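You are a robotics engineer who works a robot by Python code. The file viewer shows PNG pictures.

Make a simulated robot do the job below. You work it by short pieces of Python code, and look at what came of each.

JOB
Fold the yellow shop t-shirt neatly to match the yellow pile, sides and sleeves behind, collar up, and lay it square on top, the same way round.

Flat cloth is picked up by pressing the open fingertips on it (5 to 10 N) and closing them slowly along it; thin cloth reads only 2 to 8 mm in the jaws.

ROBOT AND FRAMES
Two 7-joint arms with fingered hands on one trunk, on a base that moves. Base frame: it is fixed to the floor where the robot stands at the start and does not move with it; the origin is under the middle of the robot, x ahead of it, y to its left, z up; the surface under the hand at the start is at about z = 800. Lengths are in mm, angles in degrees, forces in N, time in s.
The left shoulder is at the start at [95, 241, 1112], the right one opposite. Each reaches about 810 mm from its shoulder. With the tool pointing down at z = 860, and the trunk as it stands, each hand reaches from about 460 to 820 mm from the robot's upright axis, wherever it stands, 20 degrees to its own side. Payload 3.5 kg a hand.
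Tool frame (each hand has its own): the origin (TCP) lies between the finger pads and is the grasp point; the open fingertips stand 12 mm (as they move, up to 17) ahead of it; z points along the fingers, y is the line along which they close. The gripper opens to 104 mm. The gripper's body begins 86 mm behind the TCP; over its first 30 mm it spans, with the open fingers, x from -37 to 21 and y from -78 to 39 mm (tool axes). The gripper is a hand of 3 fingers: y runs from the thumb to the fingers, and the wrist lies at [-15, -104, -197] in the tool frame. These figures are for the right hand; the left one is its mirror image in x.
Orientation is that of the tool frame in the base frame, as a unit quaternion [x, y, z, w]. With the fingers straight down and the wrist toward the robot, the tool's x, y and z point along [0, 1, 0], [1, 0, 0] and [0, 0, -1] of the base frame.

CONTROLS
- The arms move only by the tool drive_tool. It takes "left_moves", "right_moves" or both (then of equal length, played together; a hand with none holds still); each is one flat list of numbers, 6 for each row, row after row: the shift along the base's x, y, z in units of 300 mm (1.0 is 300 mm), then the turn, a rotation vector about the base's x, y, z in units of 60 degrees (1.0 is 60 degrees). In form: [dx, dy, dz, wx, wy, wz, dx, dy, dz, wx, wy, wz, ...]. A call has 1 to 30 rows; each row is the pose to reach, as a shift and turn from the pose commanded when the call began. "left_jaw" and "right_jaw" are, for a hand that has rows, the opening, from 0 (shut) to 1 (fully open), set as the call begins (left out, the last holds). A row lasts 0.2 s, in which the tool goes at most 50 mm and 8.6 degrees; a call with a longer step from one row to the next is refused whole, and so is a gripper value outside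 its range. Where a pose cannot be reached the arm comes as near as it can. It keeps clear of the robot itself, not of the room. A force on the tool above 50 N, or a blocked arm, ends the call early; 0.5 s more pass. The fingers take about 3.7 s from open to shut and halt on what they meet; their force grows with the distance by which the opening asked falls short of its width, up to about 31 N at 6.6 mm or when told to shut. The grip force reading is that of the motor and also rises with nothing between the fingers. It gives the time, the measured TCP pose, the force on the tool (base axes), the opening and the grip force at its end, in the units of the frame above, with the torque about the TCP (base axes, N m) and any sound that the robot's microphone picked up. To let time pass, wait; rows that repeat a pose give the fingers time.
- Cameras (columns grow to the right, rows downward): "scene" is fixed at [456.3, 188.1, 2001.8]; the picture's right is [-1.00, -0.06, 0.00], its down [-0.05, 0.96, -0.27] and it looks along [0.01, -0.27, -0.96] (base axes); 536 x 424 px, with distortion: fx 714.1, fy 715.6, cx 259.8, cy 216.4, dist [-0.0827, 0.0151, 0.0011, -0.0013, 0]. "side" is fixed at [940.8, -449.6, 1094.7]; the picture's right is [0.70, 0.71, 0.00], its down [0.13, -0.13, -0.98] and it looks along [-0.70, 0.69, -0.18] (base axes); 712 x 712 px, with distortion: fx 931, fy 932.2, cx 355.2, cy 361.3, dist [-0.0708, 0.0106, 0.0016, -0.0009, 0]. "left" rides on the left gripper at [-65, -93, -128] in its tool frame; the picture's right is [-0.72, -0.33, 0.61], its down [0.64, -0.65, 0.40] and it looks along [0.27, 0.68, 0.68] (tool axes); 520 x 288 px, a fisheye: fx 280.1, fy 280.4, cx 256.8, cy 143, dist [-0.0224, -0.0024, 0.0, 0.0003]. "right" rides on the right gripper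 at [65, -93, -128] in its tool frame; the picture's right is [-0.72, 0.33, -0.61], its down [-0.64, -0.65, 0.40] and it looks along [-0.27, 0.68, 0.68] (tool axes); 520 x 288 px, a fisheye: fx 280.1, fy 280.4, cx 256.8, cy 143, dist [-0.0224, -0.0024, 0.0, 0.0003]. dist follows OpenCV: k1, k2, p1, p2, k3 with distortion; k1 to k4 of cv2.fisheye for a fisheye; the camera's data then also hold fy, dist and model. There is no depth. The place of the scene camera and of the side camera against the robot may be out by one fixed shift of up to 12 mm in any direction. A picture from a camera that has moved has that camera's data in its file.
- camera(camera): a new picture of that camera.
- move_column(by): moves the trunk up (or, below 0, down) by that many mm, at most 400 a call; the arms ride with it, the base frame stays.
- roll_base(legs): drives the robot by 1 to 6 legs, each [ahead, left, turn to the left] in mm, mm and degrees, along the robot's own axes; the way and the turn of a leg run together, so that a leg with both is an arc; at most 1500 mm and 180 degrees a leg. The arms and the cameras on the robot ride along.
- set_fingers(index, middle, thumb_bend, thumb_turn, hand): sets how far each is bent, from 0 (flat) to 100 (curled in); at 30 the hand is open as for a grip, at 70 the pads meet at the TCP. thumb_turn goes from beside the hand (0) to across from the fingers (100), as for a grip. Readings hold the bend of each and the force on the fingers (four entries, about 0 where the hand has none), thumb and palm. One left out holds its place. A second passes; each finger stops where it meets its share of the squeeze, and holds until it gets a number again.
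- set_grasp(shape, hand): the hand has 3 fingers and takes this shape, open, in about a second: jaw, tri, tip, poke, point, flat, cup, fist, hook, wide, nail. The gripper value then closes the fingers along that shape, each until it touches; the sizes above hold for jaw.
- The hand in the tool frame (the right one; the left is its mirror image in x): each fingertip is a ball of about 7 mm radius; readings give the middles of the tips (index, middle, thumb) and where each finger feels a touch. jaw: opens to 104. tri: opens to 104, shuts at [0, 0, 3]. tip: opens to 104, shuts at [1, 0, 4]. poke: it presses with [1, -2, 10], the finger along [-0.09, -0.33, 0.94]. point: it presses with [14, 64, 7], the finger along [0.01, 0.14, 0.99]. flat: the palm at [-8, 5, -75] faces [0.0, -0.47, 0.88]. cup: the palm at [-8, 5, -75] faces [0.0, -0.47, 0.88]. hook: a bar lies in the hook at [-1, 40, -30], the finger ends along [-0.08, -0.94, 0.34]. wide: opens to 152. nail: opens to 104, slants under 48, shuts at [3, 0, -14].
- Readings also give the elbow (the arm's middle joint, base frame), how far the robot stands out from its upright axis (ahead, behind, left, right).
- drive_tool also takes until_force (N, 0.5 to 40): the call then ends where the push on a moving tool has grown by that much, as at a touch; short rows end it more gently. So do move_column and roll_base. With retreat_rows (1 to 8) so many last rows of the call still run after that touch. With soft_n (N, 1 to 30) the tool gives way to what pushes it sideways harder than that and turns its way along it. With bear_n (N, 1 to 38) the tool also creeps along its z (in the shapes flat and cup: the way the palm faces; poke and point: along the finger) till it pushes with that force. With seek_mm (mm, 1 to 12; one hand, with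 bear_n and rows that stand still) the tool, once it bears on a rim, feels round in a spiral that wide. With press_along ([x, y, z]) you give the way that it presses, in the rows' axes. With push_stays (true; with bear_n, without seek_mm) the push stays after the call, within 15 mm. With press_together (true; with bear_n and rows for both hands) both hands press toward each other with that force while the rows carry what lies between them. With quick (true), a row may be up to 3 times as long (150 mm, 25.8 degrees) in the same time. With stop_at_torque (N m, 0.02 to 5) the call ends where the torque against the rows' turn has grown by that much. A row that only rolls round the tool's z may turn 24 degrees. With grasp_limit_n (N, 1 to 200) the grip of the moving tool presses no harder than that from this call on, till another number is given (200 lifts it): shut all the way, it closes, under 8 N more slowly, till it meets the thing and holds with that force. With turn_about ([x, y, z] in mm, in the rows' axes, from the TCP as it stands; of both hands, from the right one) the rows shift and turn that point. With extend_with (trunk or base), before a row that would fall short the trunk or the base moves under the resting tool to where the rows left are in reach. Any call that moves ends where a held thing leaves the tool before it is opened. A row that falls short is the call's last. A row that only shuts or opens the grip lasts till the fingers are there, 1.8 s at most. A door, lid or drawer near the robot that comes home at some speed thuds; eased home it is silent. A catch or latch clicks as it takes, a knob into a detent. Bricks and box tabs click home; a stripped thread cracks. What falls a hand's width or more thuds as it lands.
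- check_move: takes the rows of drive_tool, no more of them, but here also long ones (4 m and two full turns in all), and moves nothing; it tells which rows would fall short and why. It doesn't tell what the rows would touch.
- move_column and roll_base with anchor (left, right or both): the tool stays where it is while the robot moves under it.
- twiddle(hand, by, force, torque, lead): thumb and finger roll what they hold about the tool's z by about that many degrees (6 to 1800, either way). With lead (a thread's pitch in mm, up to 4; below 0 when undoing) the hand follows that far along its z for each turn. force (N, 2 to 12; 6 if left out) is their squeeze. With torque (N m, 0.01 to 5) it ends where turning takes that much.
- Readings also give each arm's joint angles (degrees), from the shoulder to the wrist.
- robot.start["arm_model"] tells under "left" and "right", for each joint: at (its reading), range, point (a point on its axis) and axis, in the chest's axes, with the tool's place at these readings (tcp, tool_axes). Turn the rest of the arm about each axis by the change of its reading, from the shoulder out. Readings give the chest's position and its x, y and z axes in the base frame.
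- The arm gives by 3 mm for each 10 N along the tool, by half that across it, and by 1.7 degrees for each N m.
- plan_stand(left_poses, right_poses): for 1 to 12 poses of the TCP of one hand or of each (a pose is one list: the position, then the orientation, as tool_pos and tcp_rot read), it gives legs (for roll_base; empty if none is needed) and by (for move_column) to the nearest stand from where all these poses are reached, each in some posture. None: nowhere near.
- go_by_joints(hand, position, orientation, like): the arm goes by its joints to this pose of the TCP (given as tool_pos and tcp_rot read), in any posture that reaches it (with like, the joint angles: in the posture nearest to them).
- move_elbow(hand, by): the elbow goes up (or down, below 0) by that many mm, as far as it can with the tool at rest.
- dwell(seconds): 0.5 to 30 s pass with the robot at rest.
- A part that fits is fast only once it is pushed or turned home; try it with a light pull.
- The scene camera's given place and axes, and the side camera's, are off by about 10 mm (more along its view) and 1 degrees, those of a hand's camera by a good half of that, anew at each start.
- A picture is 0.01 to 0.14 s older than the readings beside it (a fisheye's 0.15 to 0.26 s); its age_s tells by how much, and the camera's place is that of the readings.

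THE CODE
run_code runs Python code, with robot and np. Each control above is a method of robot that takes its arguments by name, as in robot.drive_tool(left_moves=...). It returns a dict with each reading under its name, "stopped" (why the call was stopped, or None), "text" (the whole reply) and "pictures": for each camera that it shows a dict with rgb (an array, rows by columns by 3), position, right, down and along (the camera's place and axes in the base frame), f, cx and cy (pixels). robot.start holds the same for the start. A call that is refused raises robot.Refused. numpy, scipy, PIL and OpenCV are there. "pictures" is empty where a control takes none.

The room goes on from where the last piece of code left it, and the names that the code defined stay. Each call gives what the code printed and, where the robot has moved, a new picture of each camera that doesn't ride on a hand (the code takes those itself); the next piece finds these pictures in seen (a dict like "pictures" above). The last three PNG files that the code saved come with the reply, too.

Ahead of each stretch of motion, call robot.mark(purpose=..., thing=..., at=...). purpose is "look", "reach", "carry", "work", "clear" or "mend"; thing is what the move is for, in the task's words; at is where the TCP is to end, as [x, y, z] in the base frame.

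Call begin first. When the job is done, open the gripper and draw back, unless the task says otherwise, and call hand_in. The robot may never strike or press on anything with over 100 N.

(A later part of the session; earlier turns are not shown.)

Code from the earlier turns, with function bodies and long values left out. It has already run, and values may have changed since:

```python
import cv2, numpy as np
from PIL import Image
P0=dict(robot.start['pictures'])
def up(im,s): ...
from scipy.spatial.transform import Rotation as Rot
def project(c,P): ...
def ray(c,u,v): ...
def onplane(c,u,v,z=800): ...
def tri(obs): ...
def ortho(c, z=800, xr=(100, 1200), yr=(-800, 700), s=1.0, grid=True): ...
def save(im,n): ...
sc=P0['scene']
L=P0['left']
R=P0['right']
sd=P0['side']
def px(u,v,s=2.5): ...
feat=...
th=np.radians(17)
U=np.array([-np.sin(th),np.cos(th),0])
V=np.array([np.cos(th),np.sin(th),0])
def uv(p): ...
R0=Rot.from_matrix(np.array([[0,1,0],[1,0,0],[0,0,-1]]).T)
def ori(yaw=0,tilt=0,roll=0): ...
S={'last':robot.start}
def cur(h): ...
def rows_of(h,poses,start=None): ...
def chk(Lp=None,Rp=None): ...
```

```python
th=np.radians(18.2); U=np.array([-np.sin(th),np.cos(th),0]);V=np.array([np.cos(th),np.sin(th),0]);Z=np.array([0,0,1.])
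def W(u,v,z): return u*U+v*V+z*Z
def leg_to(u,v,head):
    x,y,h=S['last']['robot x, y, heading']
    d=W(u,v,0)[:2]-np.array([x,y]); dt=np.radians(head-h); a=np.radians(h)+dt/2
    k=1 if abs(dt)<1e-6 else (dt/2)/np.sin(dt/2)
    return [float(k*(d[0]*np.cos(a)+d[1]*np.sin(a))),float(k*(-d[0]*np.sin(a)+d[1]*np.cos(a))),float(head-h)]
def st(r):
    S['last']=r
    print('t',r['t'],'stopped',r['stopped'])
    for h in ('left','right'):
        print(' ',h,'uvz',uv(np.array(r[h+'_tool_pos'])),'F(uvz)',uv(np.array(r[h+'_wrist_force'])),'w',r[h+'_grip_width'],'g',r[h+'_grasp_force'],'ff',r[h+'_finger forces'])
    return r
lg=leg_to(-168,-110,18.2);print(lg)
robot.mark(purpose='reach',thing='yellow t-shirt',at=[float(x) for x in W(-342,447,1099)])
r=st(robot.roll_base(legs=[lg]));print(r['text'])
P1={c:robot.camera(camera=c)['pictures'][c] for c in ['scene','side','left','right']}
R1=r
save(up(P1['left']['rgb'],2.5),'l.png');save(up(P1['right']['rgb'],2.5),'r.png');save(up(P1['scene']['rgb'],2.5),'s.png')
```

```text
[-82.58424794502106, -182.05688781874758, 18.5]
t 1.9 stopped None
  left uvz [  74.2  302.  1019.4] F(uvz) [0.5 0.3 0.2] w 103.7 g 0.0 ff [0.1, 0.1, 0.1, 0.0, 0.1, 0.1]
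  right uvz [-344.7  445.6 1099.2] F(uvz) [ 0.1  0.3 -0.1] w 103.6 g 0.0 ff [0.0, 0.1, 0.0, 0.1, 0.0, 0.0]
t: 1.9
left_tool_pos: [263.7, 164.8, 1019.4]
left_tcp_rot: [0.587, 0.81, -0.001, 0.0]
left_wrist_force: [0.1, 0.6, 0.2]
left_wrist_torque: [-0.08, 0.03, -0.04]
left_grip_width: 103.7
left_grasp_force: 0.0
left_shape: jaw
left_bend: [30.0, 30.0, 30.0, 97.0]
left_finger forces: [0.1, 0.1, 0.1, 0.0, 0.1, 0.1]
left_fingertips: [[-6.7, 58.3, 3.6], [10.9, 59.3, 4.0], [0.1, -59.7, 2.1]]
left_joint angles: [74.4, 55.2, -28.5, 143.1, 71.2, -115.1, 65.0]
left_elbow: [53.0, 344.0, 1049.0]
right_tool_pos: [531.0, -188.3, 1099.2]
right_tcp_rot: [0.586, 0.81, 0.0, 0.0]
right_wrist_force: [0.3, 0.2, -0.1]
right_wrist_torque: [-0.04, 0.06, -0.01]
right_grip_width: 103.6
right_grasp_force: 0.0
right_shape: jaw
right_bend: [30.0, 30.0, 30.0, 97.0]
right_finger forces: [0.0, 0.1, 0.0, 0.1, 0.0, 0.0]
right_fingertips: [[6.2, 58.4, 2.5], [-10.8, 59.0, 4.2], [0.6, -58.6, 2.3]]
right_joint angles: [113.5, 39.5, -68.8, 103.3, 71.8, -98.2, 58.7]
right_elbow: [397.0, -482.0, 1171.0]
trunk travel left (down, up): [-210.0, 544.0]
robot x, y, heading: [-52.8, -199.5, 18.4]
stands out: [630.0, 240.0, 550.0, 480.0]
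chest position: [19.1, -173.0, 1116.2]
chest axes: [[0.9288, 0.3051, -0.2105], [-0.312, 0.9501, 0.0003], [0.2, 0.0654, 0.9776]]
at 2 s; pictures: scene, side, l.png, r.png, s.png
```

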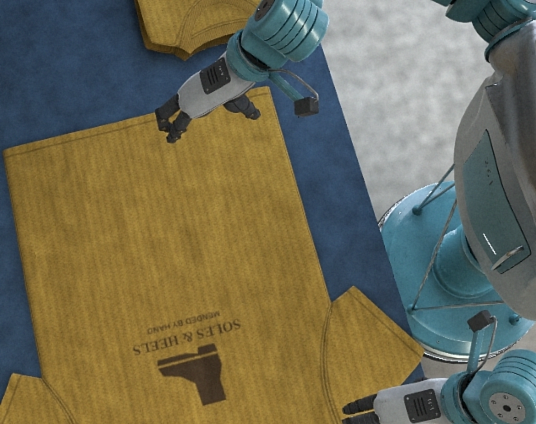

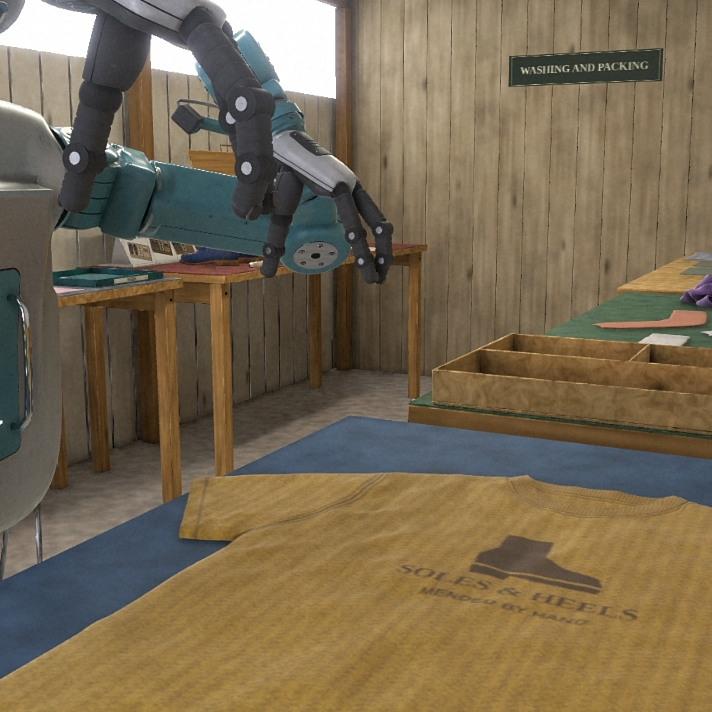

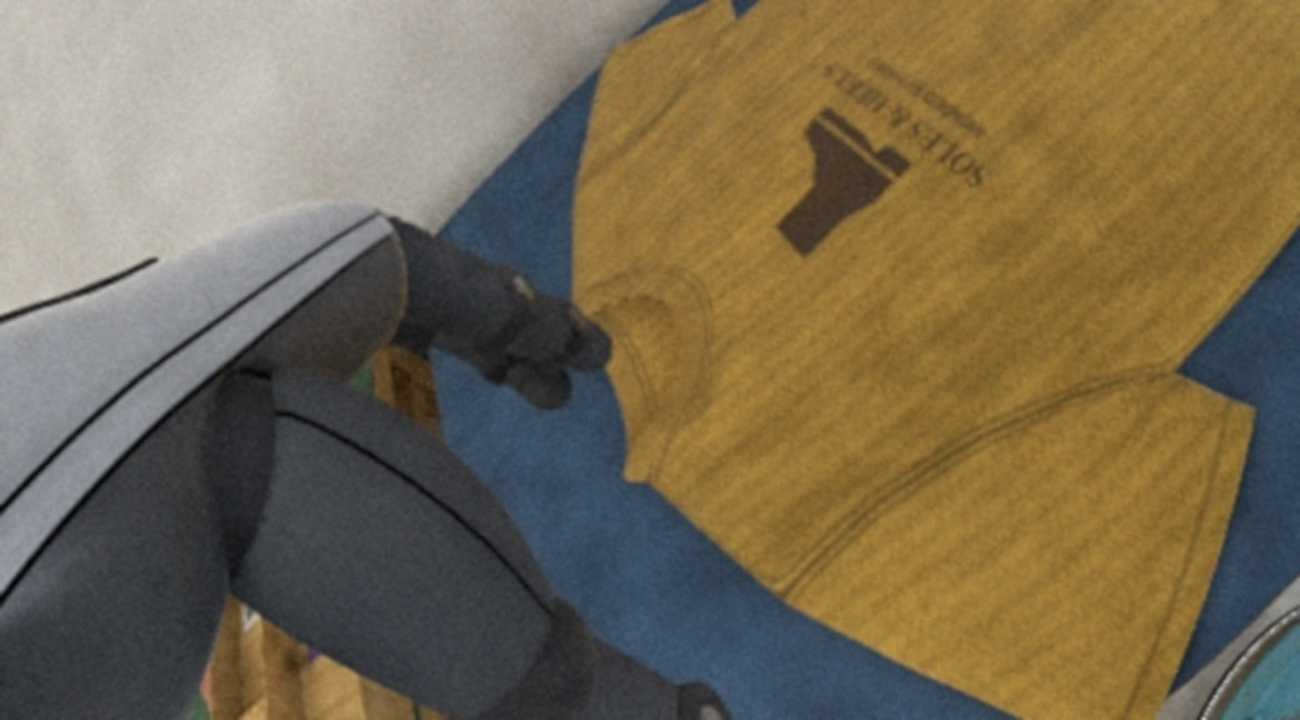

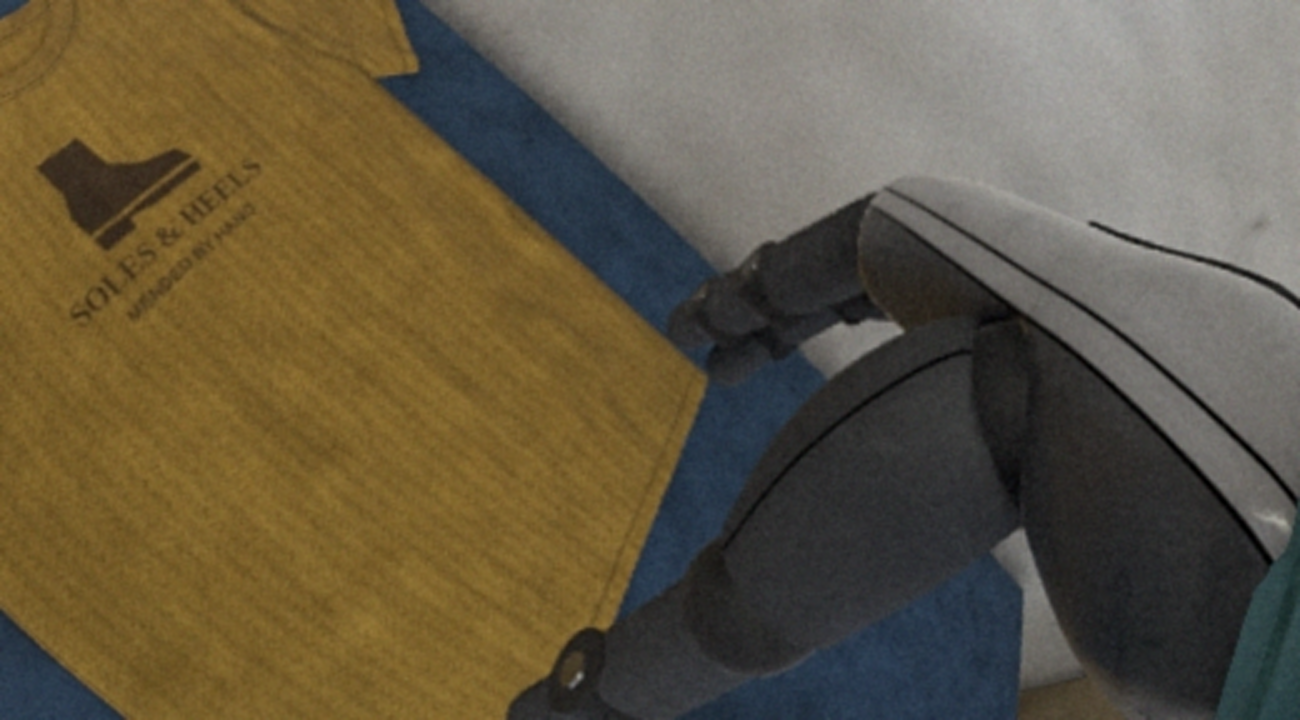

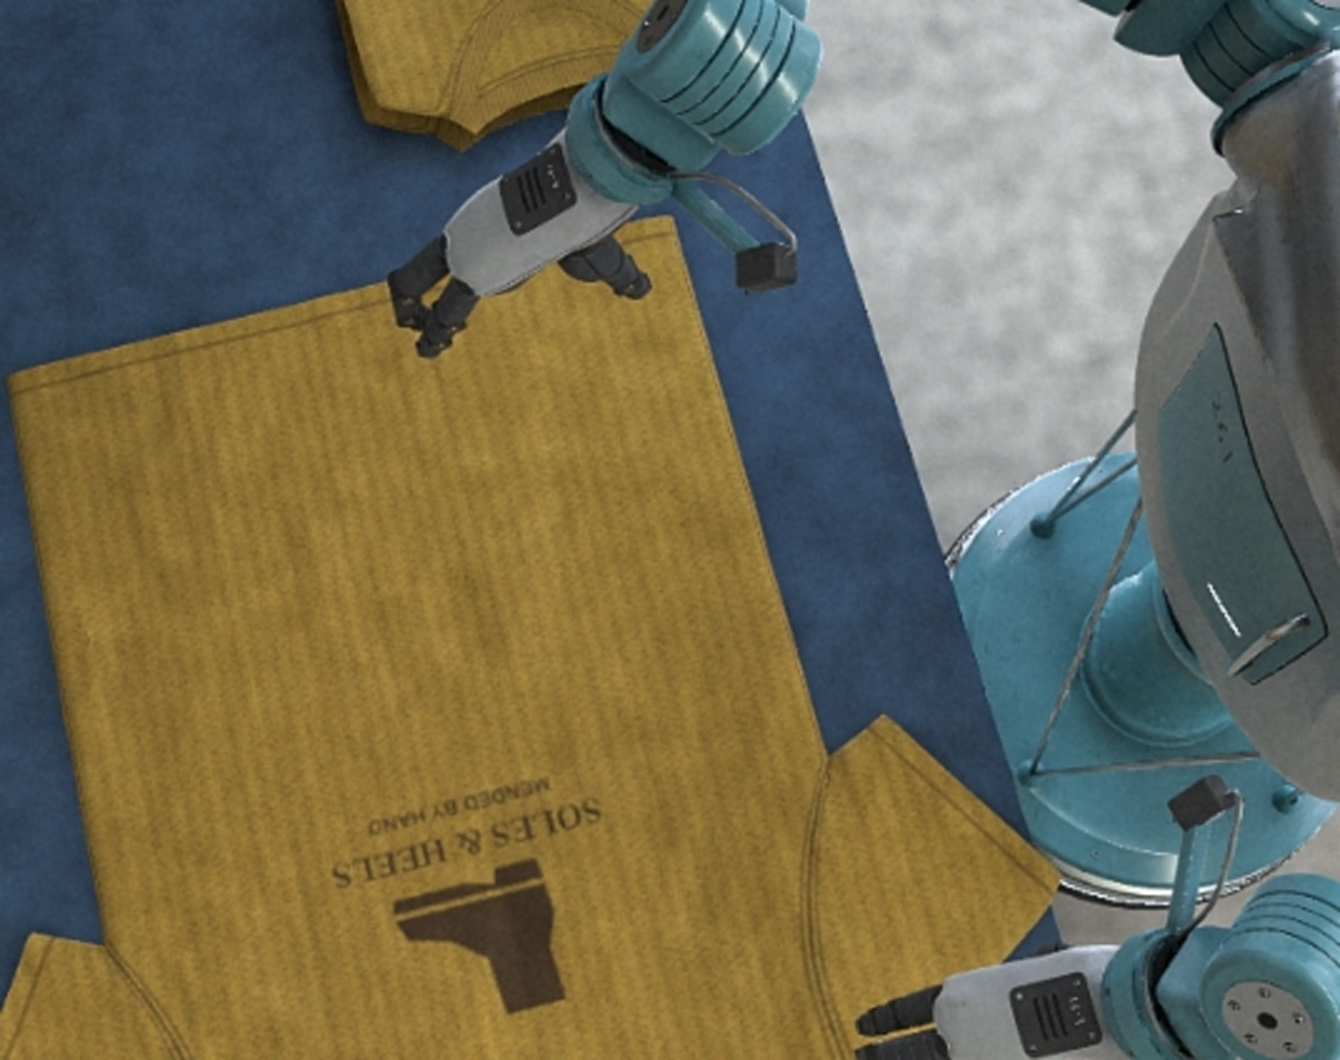

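```python
def tips(r,h):
    return np.array(r[h+'_tool_pos'])+Rot.from_quat(r[h+'_tcp_rot']).apply(np.array(r[h+'_fingertips']))
def crop(c,u,v,half=24,s=8,marks=(),label=''):
    u0,v0=int(round(u))-half,int(round(v))-half
    M=np.array([[s,0,-(u0)*s+ (s-1)/2],[0,s,-(v0)*s+(s-1)/2]],float)
    im=cv2.warpAffine(c['rgb'],M,(2*half*s,2*half*s),flags=cv2.INTER_CUBIC)
    im=np.clip(255*(im/255.)**0.65,0,255).astype(np.uint8)
    for k in range(u0,u0+2*half):
        if k%10==0: x=int((k-u0)*s+s/2);cv2.line(im,(x,0),(x,8),(255,255,255),1);cv2.putText(im,str(k),(x-12,20),0,0.4,(255,255,255),1)
    for k in range(v0,v0+2*half):
        if k%10==0: y=int((k-v0)*s+s/2);cv2.line(im,(0,y),(8,y),(255,255,255),1);cv2.putText(im,str(k),(9,y+4),0,0.4,(255,255,255),1)
    for m in marks:
        a,b,rad=m
        cv2.circle(im,(int((a-u0)*s+s/2),int((b-v0)*s+s/2)),max(2,int(rad*s)),(255,0,0),1)
    cv2.putText(im,label,(4,im.shape[0]-6),0,0.5,(0,255,0),1)
    return im
def sheet(ims,n=4):
    while len(ims)%n: ims.append(np.zeros_like(ims[0]))
    return np.vstack([np.hstack(ims[i:i+n]) for i in range(0,len(ims),n)])
ims=[]
for nm,P,r in (('0',P0,robot.start),('1',P1,R1)):
    for cn in ('scene','side'):
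        c=P[cn]
        for h in ('left','right'):
            T=tips(r,h);u,v=project(c,T);rad=7*c['f']/((T-c['position'])@c['along'])
            for i in (0,2):
                if 0<u[i]<c['rgb'].shape[1] and 0<v[i]<c['rgb'].shape[0]+5:
                    ims.append(crop(c,u[i],v[i],24,7,list(zip(u,v,rad)),f'{nm}{cn} {h} {i} {u[i]:.1f},{v[i]:.1f}'))
save(sheet(ims),'tips.png')
```

```text
at 2 s; pictures: tips.png
```

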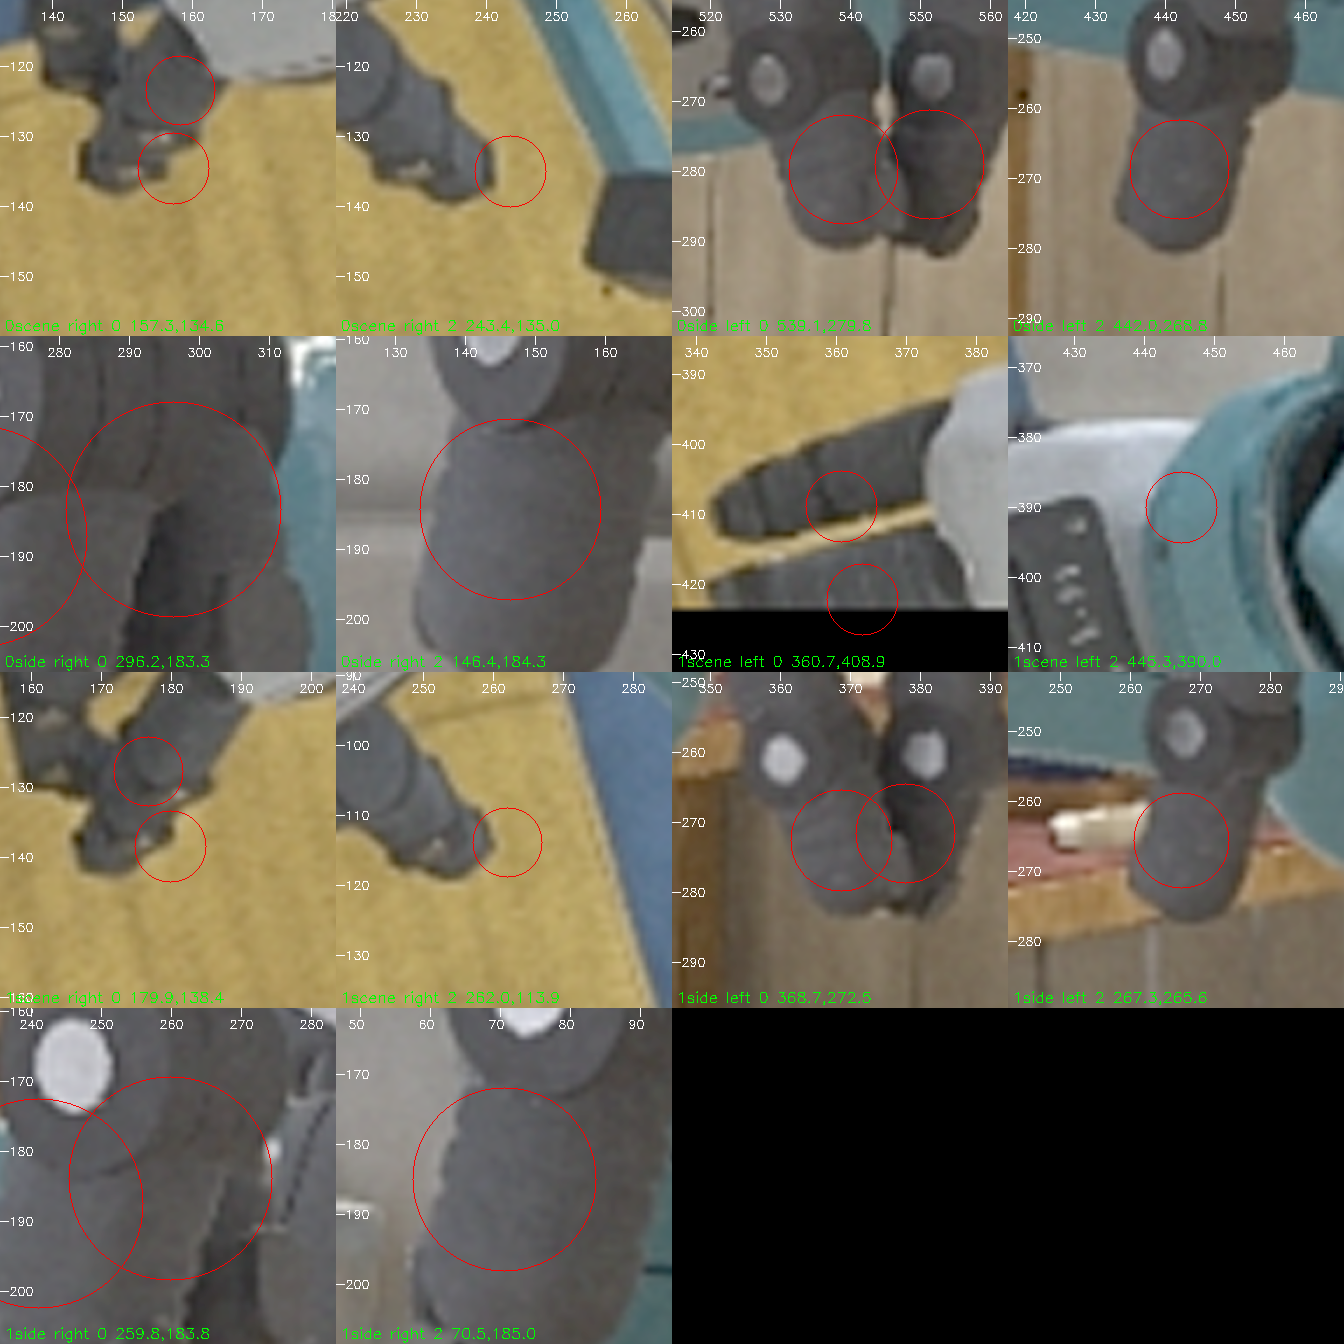

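```python
from scipy.optimize import least_squares
L1,Rr1=P1['left'],P1['right']
OBS={'far hem':[('scene',sc,*px(7,375)),('right',R,*px(628,293)),('right',Rr1,*px(708,376))],
'near hem':[('scene',sc,*px(674,215))],
'far armpit':[('scene',sc,*px(104,945)),('right',R,*px(217,74)),('left',L,*px(720,131)),('right',Rr1,*px(374,79)),('left',L1,*px(736,17))],
'far cuff low':[('scene',sc,*px(30,932)),('right',R,*px(258,51)),('left',L,*px(696,101)),('right',Rr1,*px(418,71))],
'far cuff top':[('left',L,*px(560,201)),('left',L1,*px(608,52))],
'boot top a':[('scene',sc,*px(507,1014)),('left',L,*px(886,375)),('left',L1,*px(777,228)),('right',Rr1,*px(77,138)),('side',sd,*(np.array(px(1106,285,2))+[0,400]))],
'boot top b':[('scene',sc,*px(566,999)),('left',L,*px(941,408)),('left',L1,*px(805,257)),('right',Rr1,*px(36,166)),('side',sd,*(np.array(px(1015,269,2))+[0,400]))],
'boot toe':[('scene',sc,*px(393,902)),('left',L,*px(890,213)),('left',L1,*px(824,107)),('right',Rr1,*px(202,167)),('side',sd,*(np.array(px(1198,388,2))+[0,400]))],
'boot heel':[('scene',sc,*px(536,857)),('left',L,*px(1033,263)),('left',L1,*px(911,162)),('right',Rr1,*px(104,251)),('side',sd,*(np.array(px(938,344,2))+[0,400]))],
'near armpit':[('scene',sc,*px(829,756)),('side',sd,*(np.array(px(464,282,2))+[0,400])),('left',L1,*px(1176,372))],
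'near cuff low':[('scene',sc,*px(884,714)),('side',sd,*(np.array(px(358,276,2))+[0,400])),('left',L1,*px(1256,408))],
'near cuff top':[('scene',sc,*px(1062,877)),('side',sd,*(np.array(px(385,157,2))+[0,400]))],
'near collar':[('side',sd,*(np.array(px(1057,150,2))+[0,400])),('left',L1,*px(624,479))],
'far collar':[('side',sd,*(np.array(px(1346,191,2))+[0,400])),('left',L,*px(623,556))],
'near shoulder':[('side',sd,*(np.array(px(771,146,2))+[0,400])),('left',L1,*px(783,597))],
}
TIPS=[('scene',sc,tips(robot.start,'right')[0],149.8,133.8),('scene',sc,tips(robot.start,'right')[2],236.2,134.5),
('scene',sc,tips(R1,'right')[0],172,137.5),('scene',sc,tips(R1,'right')[2],254.8,113.5),
('side',sd,tips(robot.start,'left')[2],441.3,273),('side',sd,tips(robot.start,'left')[1],539,283.3),
('side',sd,tips(R1,'left')[2],267.5,270.3),('side',sd,tips(R1,'left')[1],369.5,276),
('side',sd,tips(robot.start,'right')[2],147.5,197),('side',sd,tips(R1,'right')[2],72.5,198)]
CN=['scene','side','left','right']
def fix(c,d):
    A=np.array([c['right'],c['down'],c['along']]).T
    A2=A@Rot.from_rotvec(np.radians(d[3:])).as_matrix()
    o=dict(c);o['position']=c['position']+A@d[:3];o['right'],o['down'],o['along']=A2.T
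    return o
def BA(OBS,TIPS,zc=805,zs=4,free=()):
    names=list(OBS)
    x0=np.concatenate([np.zeros(24)]+[onplane(OBS[n][0][1],*OBS[n][0][2:],zc) for n in names]+[[zc]])
    def res(x):
        D={n:x[6*i:6*i+6] for i,n in enumerate(CN)};r=[]
        for n in CN:
            s=(8,0.7) if n in('scene','side') else (3.5,0.45)
            r+=list(D[n][:3]/s[0])+list(D[n][3:]/s[1])
        for j,n in enumerate(names):
            p=x[24+3*j:27+3*j]
            if not n.startswith(free): r.append((p[2]-x[-1])/2.0)
            for cn,c,u,v in OBS[n]:
                a,b=project(fix(c,D[cn]),p);r+=[(a-u)/0.7,(b-v)/0.7]
        for cn,c,p,u,v in TIPS:
            a,b=project(fix(c,D[cn]),p);s=1.0 if cn=='scene' else 2.0;r+=[(a-u)/s,(b-v)/s]
        r.append((x[-1]-zc)/zs)
        return np.array(r,float)
    s=least_squares(res,x0,loss='soft_l1');x=s.x
    print('rms',np.sqrt(np.mean(s.fun**2)),'max',np.abs(s.fun).max(),'z',x[-1])
    return {n:x[6*i:6*i+6] for i,n in enumerate(CN)},{n:x[24+3*j:27+3*j] for j,n in enumerate(names)}
CAL,LM=BA(OBS,TIPS,zs=8,free=('zzz',))
for n in CN: print(n,np.round(CAL[n],2))
for n,p in LM.items(): print(n,uv(p))
def cam(n): return fix(robot.camera(camera=n)['pictures'][n],CAL[n])
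def ouv(c,z=804,ur=(-1100,400),vr=(100,1050),s=1.0,grid=True,step=100):
    vs=np.arange(vr[1],vr[0],-1/s);us=np.arange(ur[1],ur[0],-1/s)
    UU,VV=np.meshgrid(us,vs)
    u,v=project(c,UU[...,None]*U+VV[...,None]*V+z*Z)
    im=cv2.remap(c['rgb'],u.astype(np.float32),v.astype(np.float32),cv2.INTER_CUBIC)
    if grid:
        ov=im.copy()
        for x in range(int(np.ceil(vr[0]/step))*step,int(vr[1])+1,step):
            r=int((vr[1]-x)*s);cv2.line(ov,(0,r),(im.shape[1],r),(255,255,255),1);cv2.putText(im,str(x),(2,r-2),0,0.45,(255,60,60),1);cv2.putText(ov,str(x),(2,r-2),0,0.45,(255,60,60),1)
        for y in range(int(np.ceil(ur[0]/step))*step,int(ur[1])+1,step):
            q=int((ur[1]-y)*s);cv2.line(ov,(q,0),(q,im.shape[0]),(255,255,255),1);cv2.putText(im,str(y),(q+2,12),0,0.45,(255,60,60),1);cv2.putText(ov,str(y),(q+2,12),0,0.45,(255,60,60),1)
        im=cv2.addWeighted(im,0.75,ov,0.25,0)
    return im
save(ouv(fix(P1['scene'],CAL['scene'])),'a.png');save(ouv(fix(L1,CAL['left'])),'b.png');save(ouv(fix(R,CAL['right']),z=835),'c.png')
```

```text
rms 0.8294828979250697 max 5.244154961731 z 803.3551254104813
scene [ 10.62  -0.47 -14.29  -0.14   0.1   -0.53]
side [ -2.99  -4.86 -10.27  -0.05   0.43   0.36]
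left [ 3.31 -3.88 18.35 -0.03 -0.08 -0.12]
right [ 0.19  1.5   3.93 -0.08 -0.03  0.15]
far hem [-515.7  817.5  804.5]
near hem [-515.3  314.9  803.4]
far armpit [-98.8 819.2 801.6]
far cuff low [-118.   865.6  804.1]
far cuff top [ 16.3 955.3 803.1]
boot top a [ 11.6 566.6 803.5]
boot top b [ 11.3 526.7 804.5]
boot toe [-77.2 625.3 804.9]
boot heel [-82.6 524.8 806. ]
near armpit [-99.5 314.1 801. ]
near cuff low [-117.4  270.5  802.4]
near cuff top [ 19.3 184.3 804.6]
near collar [194.8 490.3 800.8]
far collar [190.9 640.4 801.7]
near shoulder [129.7 354.  803.3]
at 2 s; pictures: a.png, b.png, c.png
```

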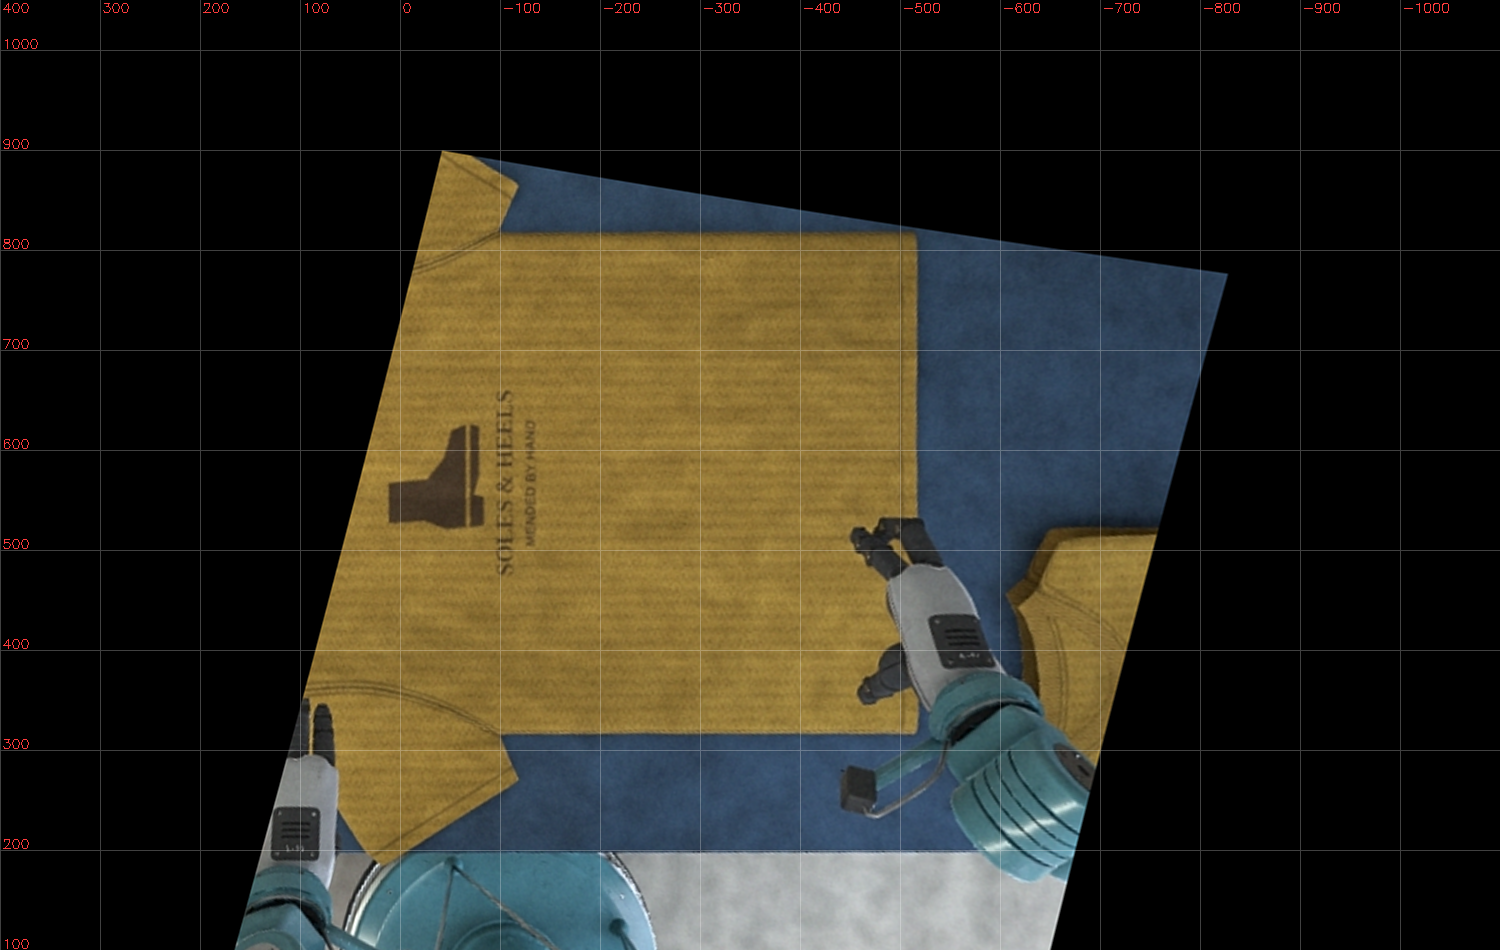

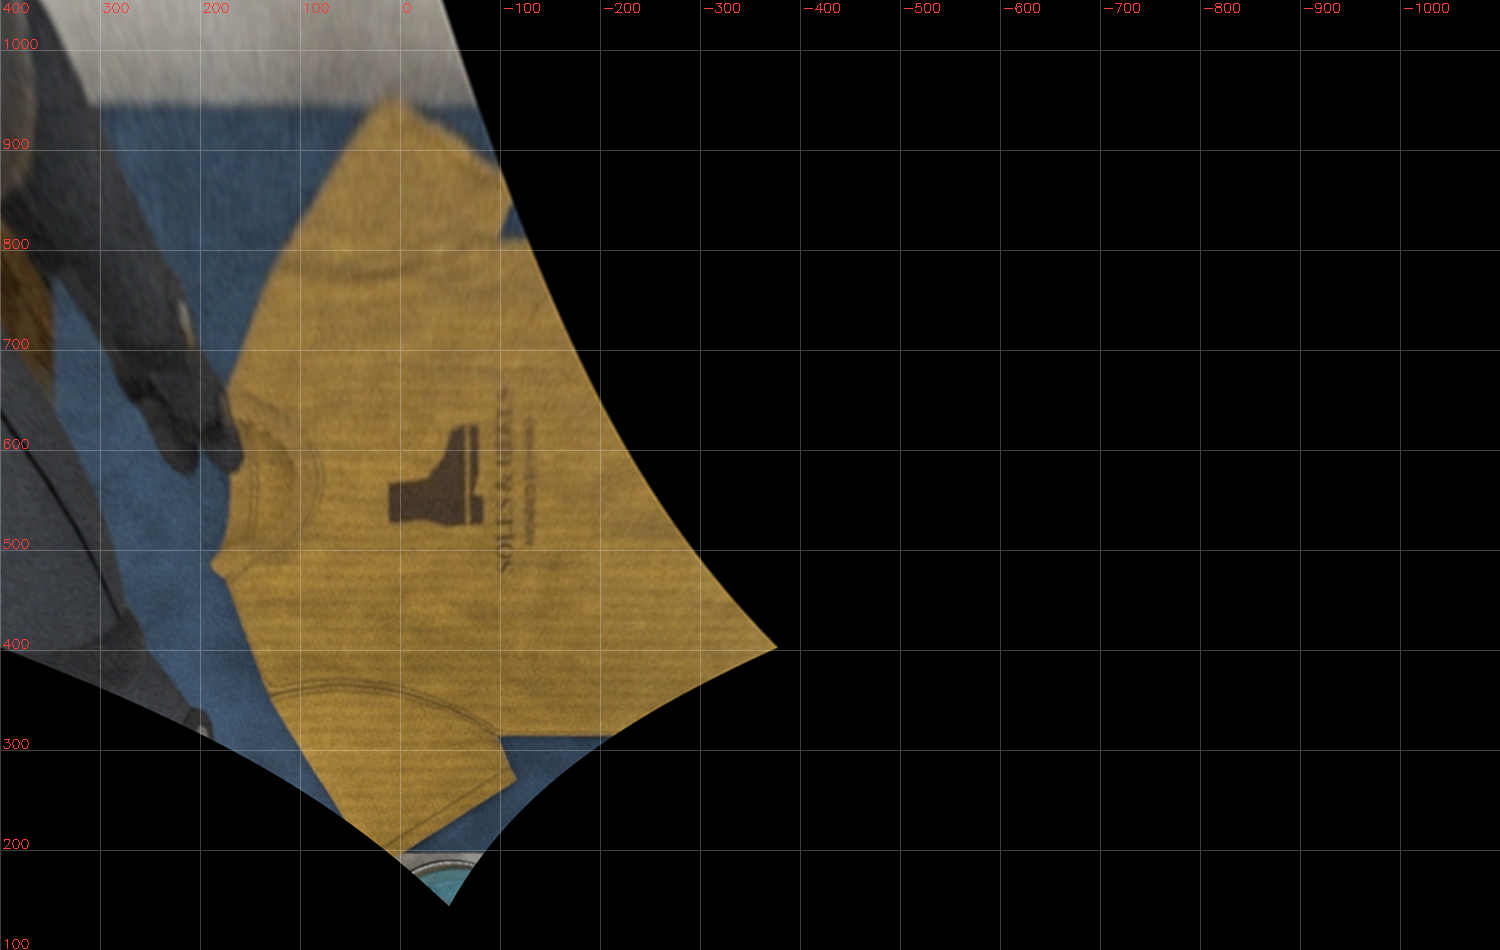

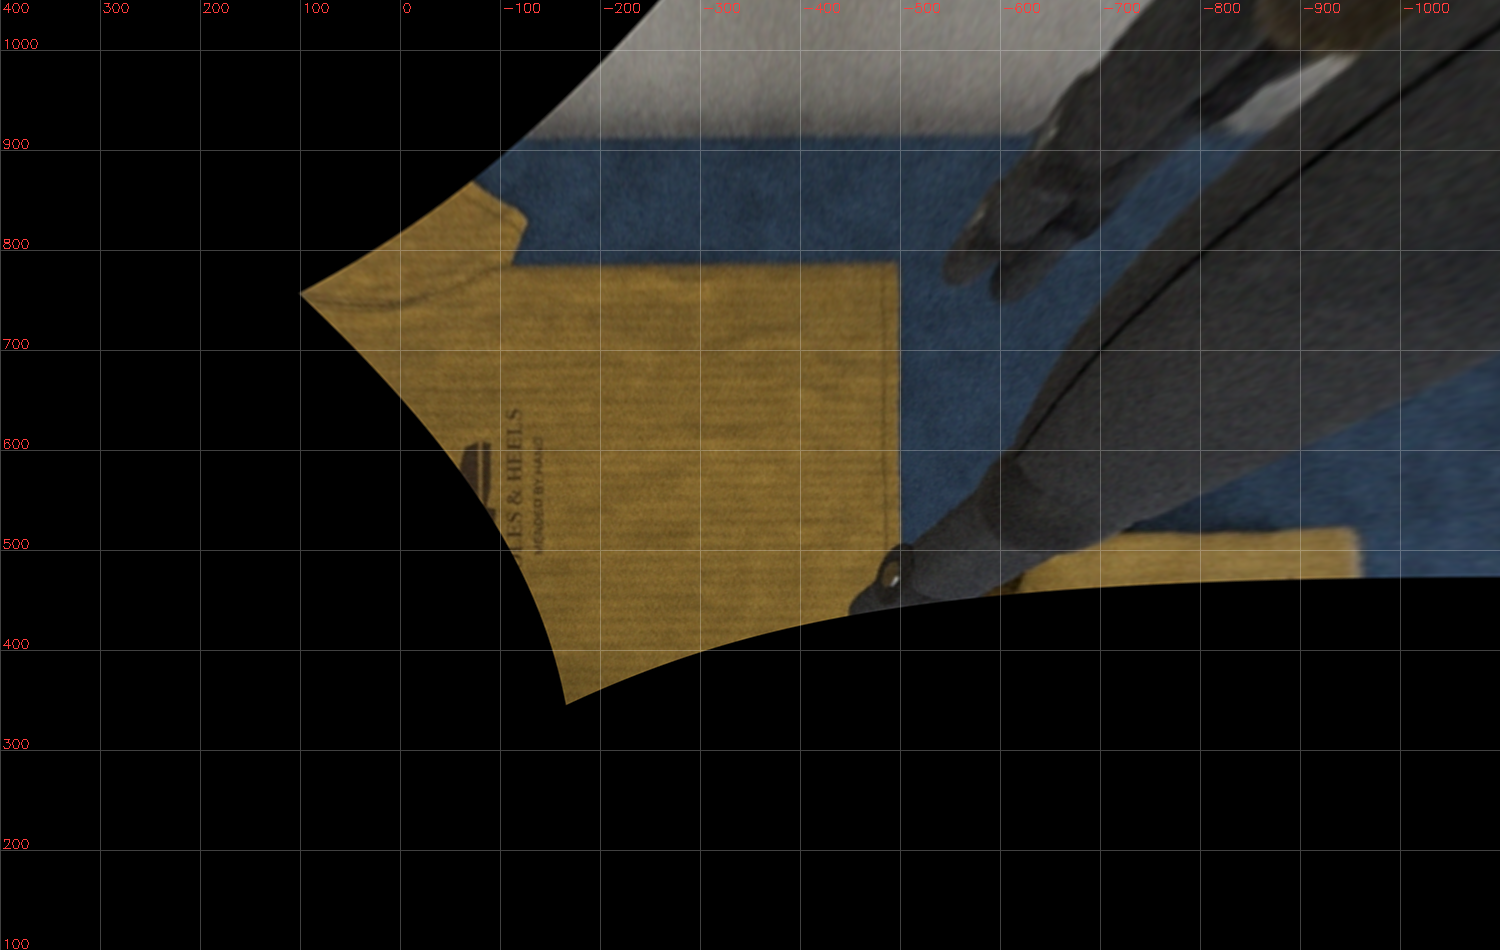

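```python
from scipy.interpolate import PchipInterpolator, CubicSpline
from scipy.spatial.transform import RotationSpline, Slerp
HD=18.2
def O(yaw=0,tilt=0,roll=0): return ori(HD+yaw,tilt,roll)
def path(h,wps,n,ease=True,start=None):
    p0,q0=start if start else cur(h)
    Ps=np.array([p0]+[w[0] for w in wps],float);Qs=Rot.concatenate([q0]+[w[1] for w in wps])
    d=[max(np.linalg.norm(Ps[i+1]-Ps[i]),np.degrees((Qs[i+1]*Qs[i].inv()).magnitude())*5,1e-3) for i in range(len(wps))]
    t=np.concatenate([[0],np.cumsum(d)])/sum(d)
    s=np.arange(1,n+1)/n
    if ease: s=0.5*s+0.5*(3*s**2-2*s**3)
    s=np.clip(s,0,1);t[-1]=1
    pp=PchipInterpolator(t,Ps)(s);qq=Slerp(t,Qs)(s)
    return [(pp[i],qq[i]) for i in range(n)]
def go(Lp=None,Rp=None,**k):
    a=dict(k)
    if Lp: a['left_moves']=rows_of('left',Lp)
    if Rp: a['right_moves']=rows_of('right',Rp)
    return st(robot.drive_tool(**a))
def mark(p,t,at): robot.mark(purpose=p,thing=t,at=[round(float(x),1) for x in at])
VF=428;UL=137;UR=-493
Lp=path('left',[(W(UL-8,VF-15,900),O()),(W(UL,VF,832),O())],12)
Rp=path('right',[(W(UR+15,VF,910),O()),(W(UR,VF,832),O())],12)
chk(Lp,Rp)
mark('reach','yellow t-shirt',W(UL,VF,817))
r=go(Lp,Rp,left_jaw=0.52,right_jaw=0.52)
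print(r['left_fingertips'],r['right_fingertips'])
P2={c:robot.camera(camera=c)['pictures'][c] for c in CN};R2=r
save(np.vstack([up(P2['left']['rgb'],2),up(P2['right']['rgb'],2)]),'h.png')
save(ouv(fix(P2['scene'],CAL['scene'])),'a.png')
```

```text
every row is in reach
left fingertips at the last pose, as now bent (base frame): [[421.0, 276.0, 829.0], [416.0, 293.0, 828.0], [308.0, 246.0, 830.0]]
right fingertips at the last pose, as now bent (base frame): [[614.0, -311.0, 829.0], [620.0, -326.0, 828.0], [504.0, -353.0, 830.0]]
t 4.6 stopped None
  left uvz [136.4 427.4 831.6] F(uvz) [ 0.2  0.8 -0.2] w 53.1 g 0.1 ff [0.1, 0.0, 0.0, 0.1, 0.1, 0.0]
  right uvz [-492.6  427.5  831.8] F(uvz) [-0.3 -0.2  0.2] w 53.2 g 0.1 ff [0.0, 0.0, 0.1, 0.0, 0.1, 0.1]
[[-6.3, 34.6, 3.8], [11.3, 33.5, 4.0], [0.0, -34.4, 2.5]] [[6.0, 33.5, 4.2], [-11.1, 33.6, 4.2], [0.5, -34.8, 3.2]]
at 5 s; pictures: scene, side, h.png, a.png
```

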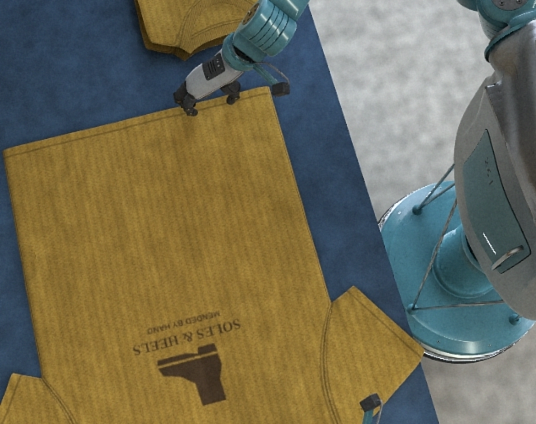

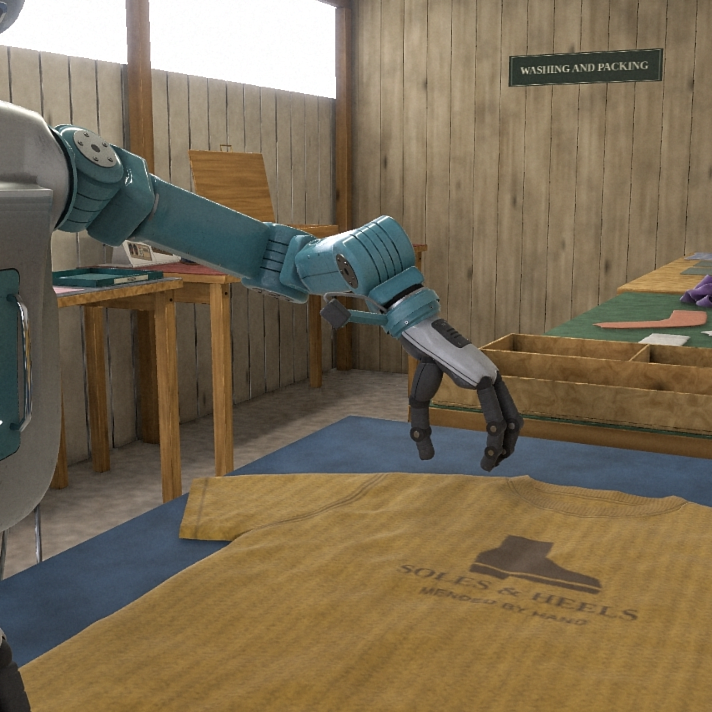

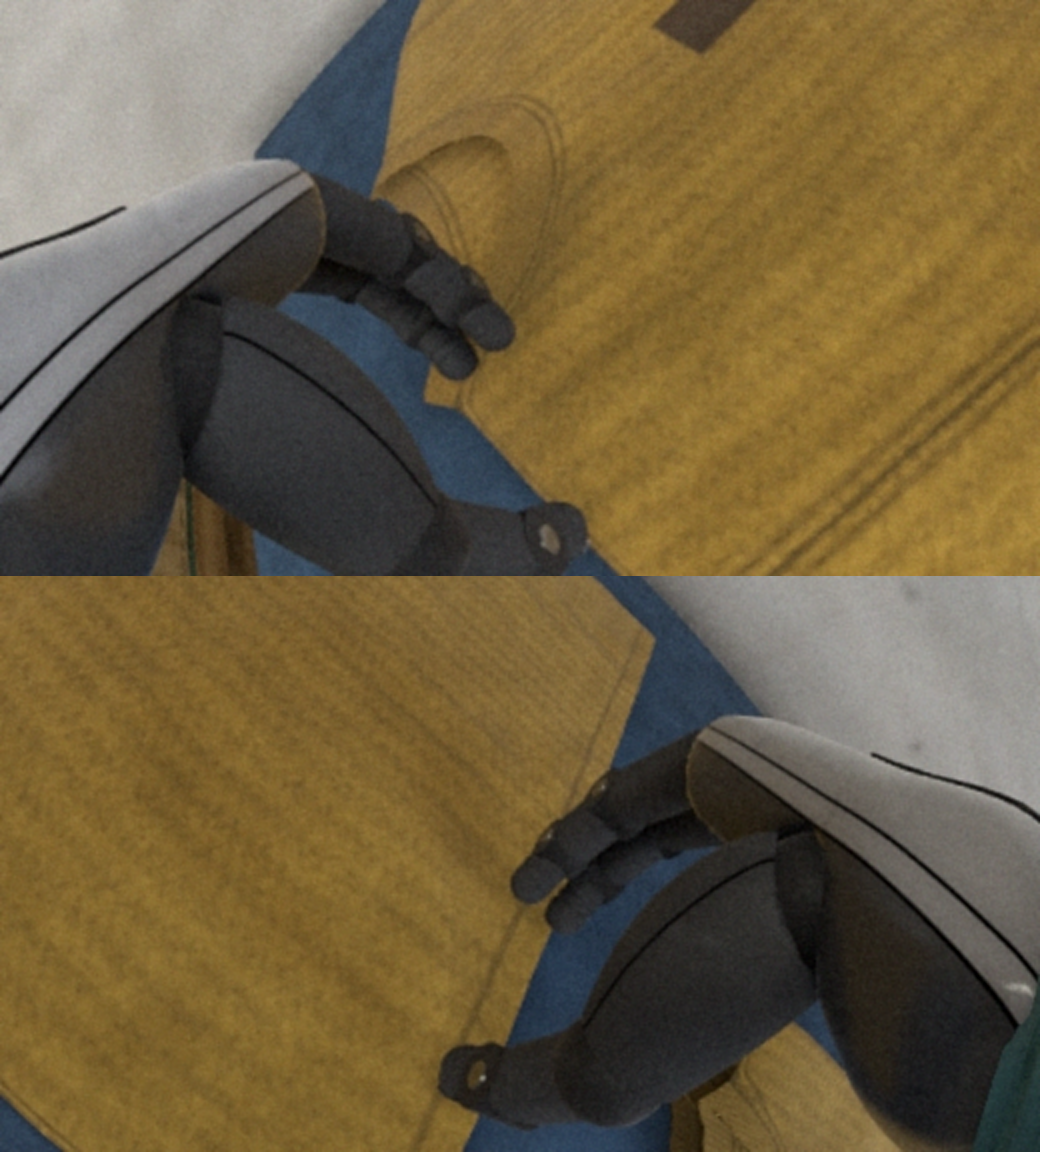

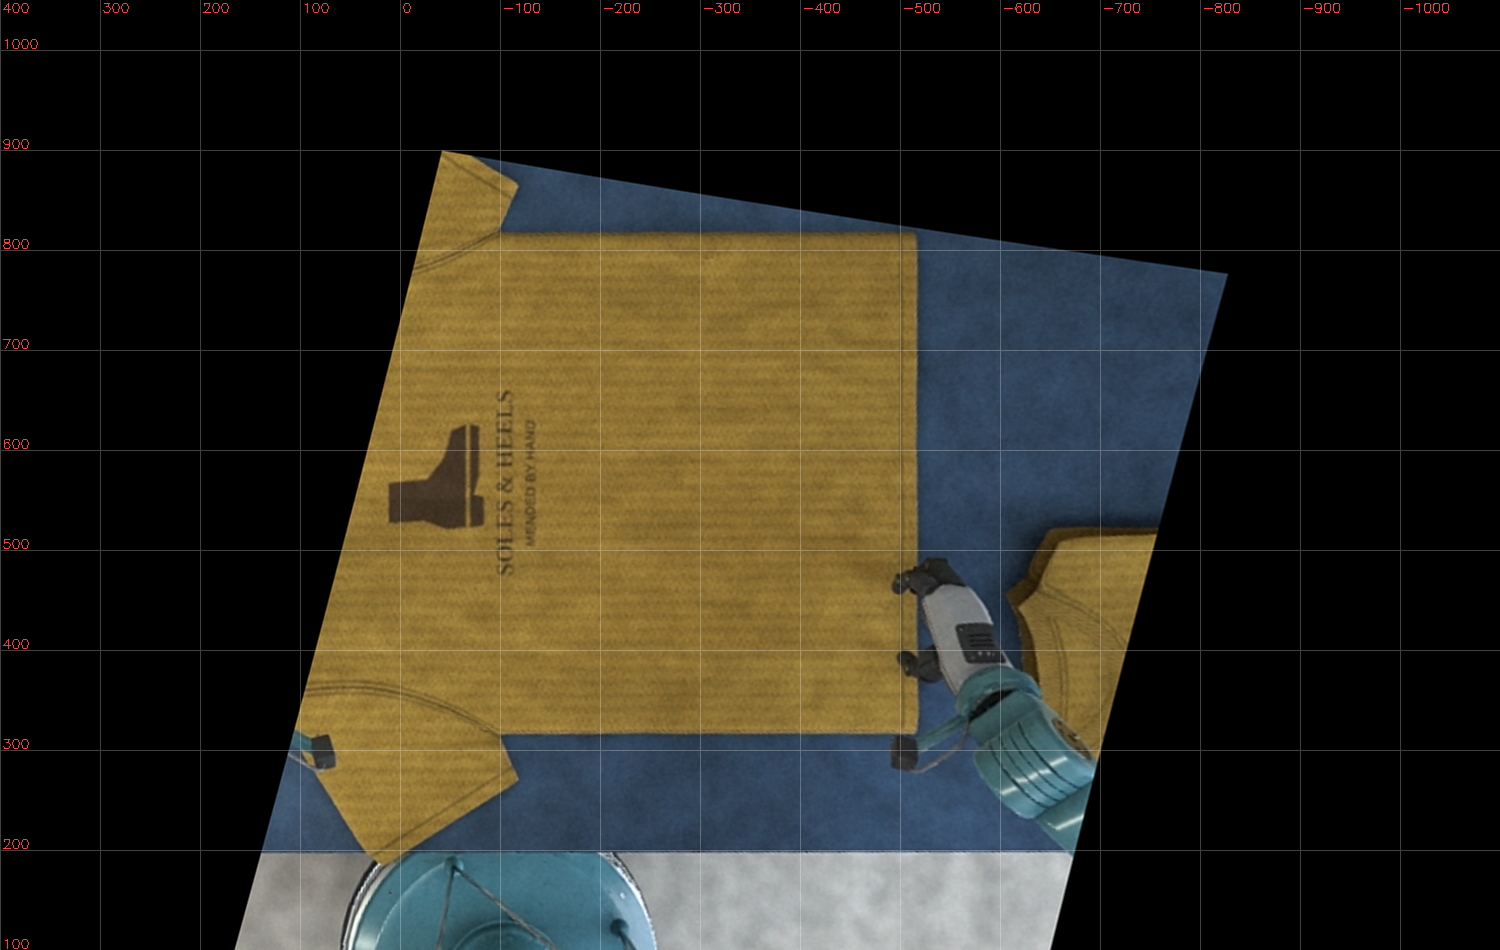

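```python
ims=[]
for h in ('left','right'):
    c=fix(P2[h],CAL[h]);im=up(c['rgb'],2).copy();T=tips(R2,h)
    for t in T:
        u,v=project(c,t);cv2.circle(im,(int(u*2+.5),int(v*2+.5)),int(2*7*280/np.linalg.norm(t-c['position'])),(255,0,0),1)
        u,v=project(c,[t[0],t[1],803]);cv2.circle(im,(int(u*2+.5),int(v*2+.5)),4,(0,255,0),1)
    ims.append(im)
save(np.vstack(ims),'h.png')
save(ouv(fix(P2['scene'],CAL['scene']),z=835,ur=(-780,-560),vr=(240,560),s=4,step=20),'a.png')
```

```text
at 5 s; pictures: h.png, a.png
```

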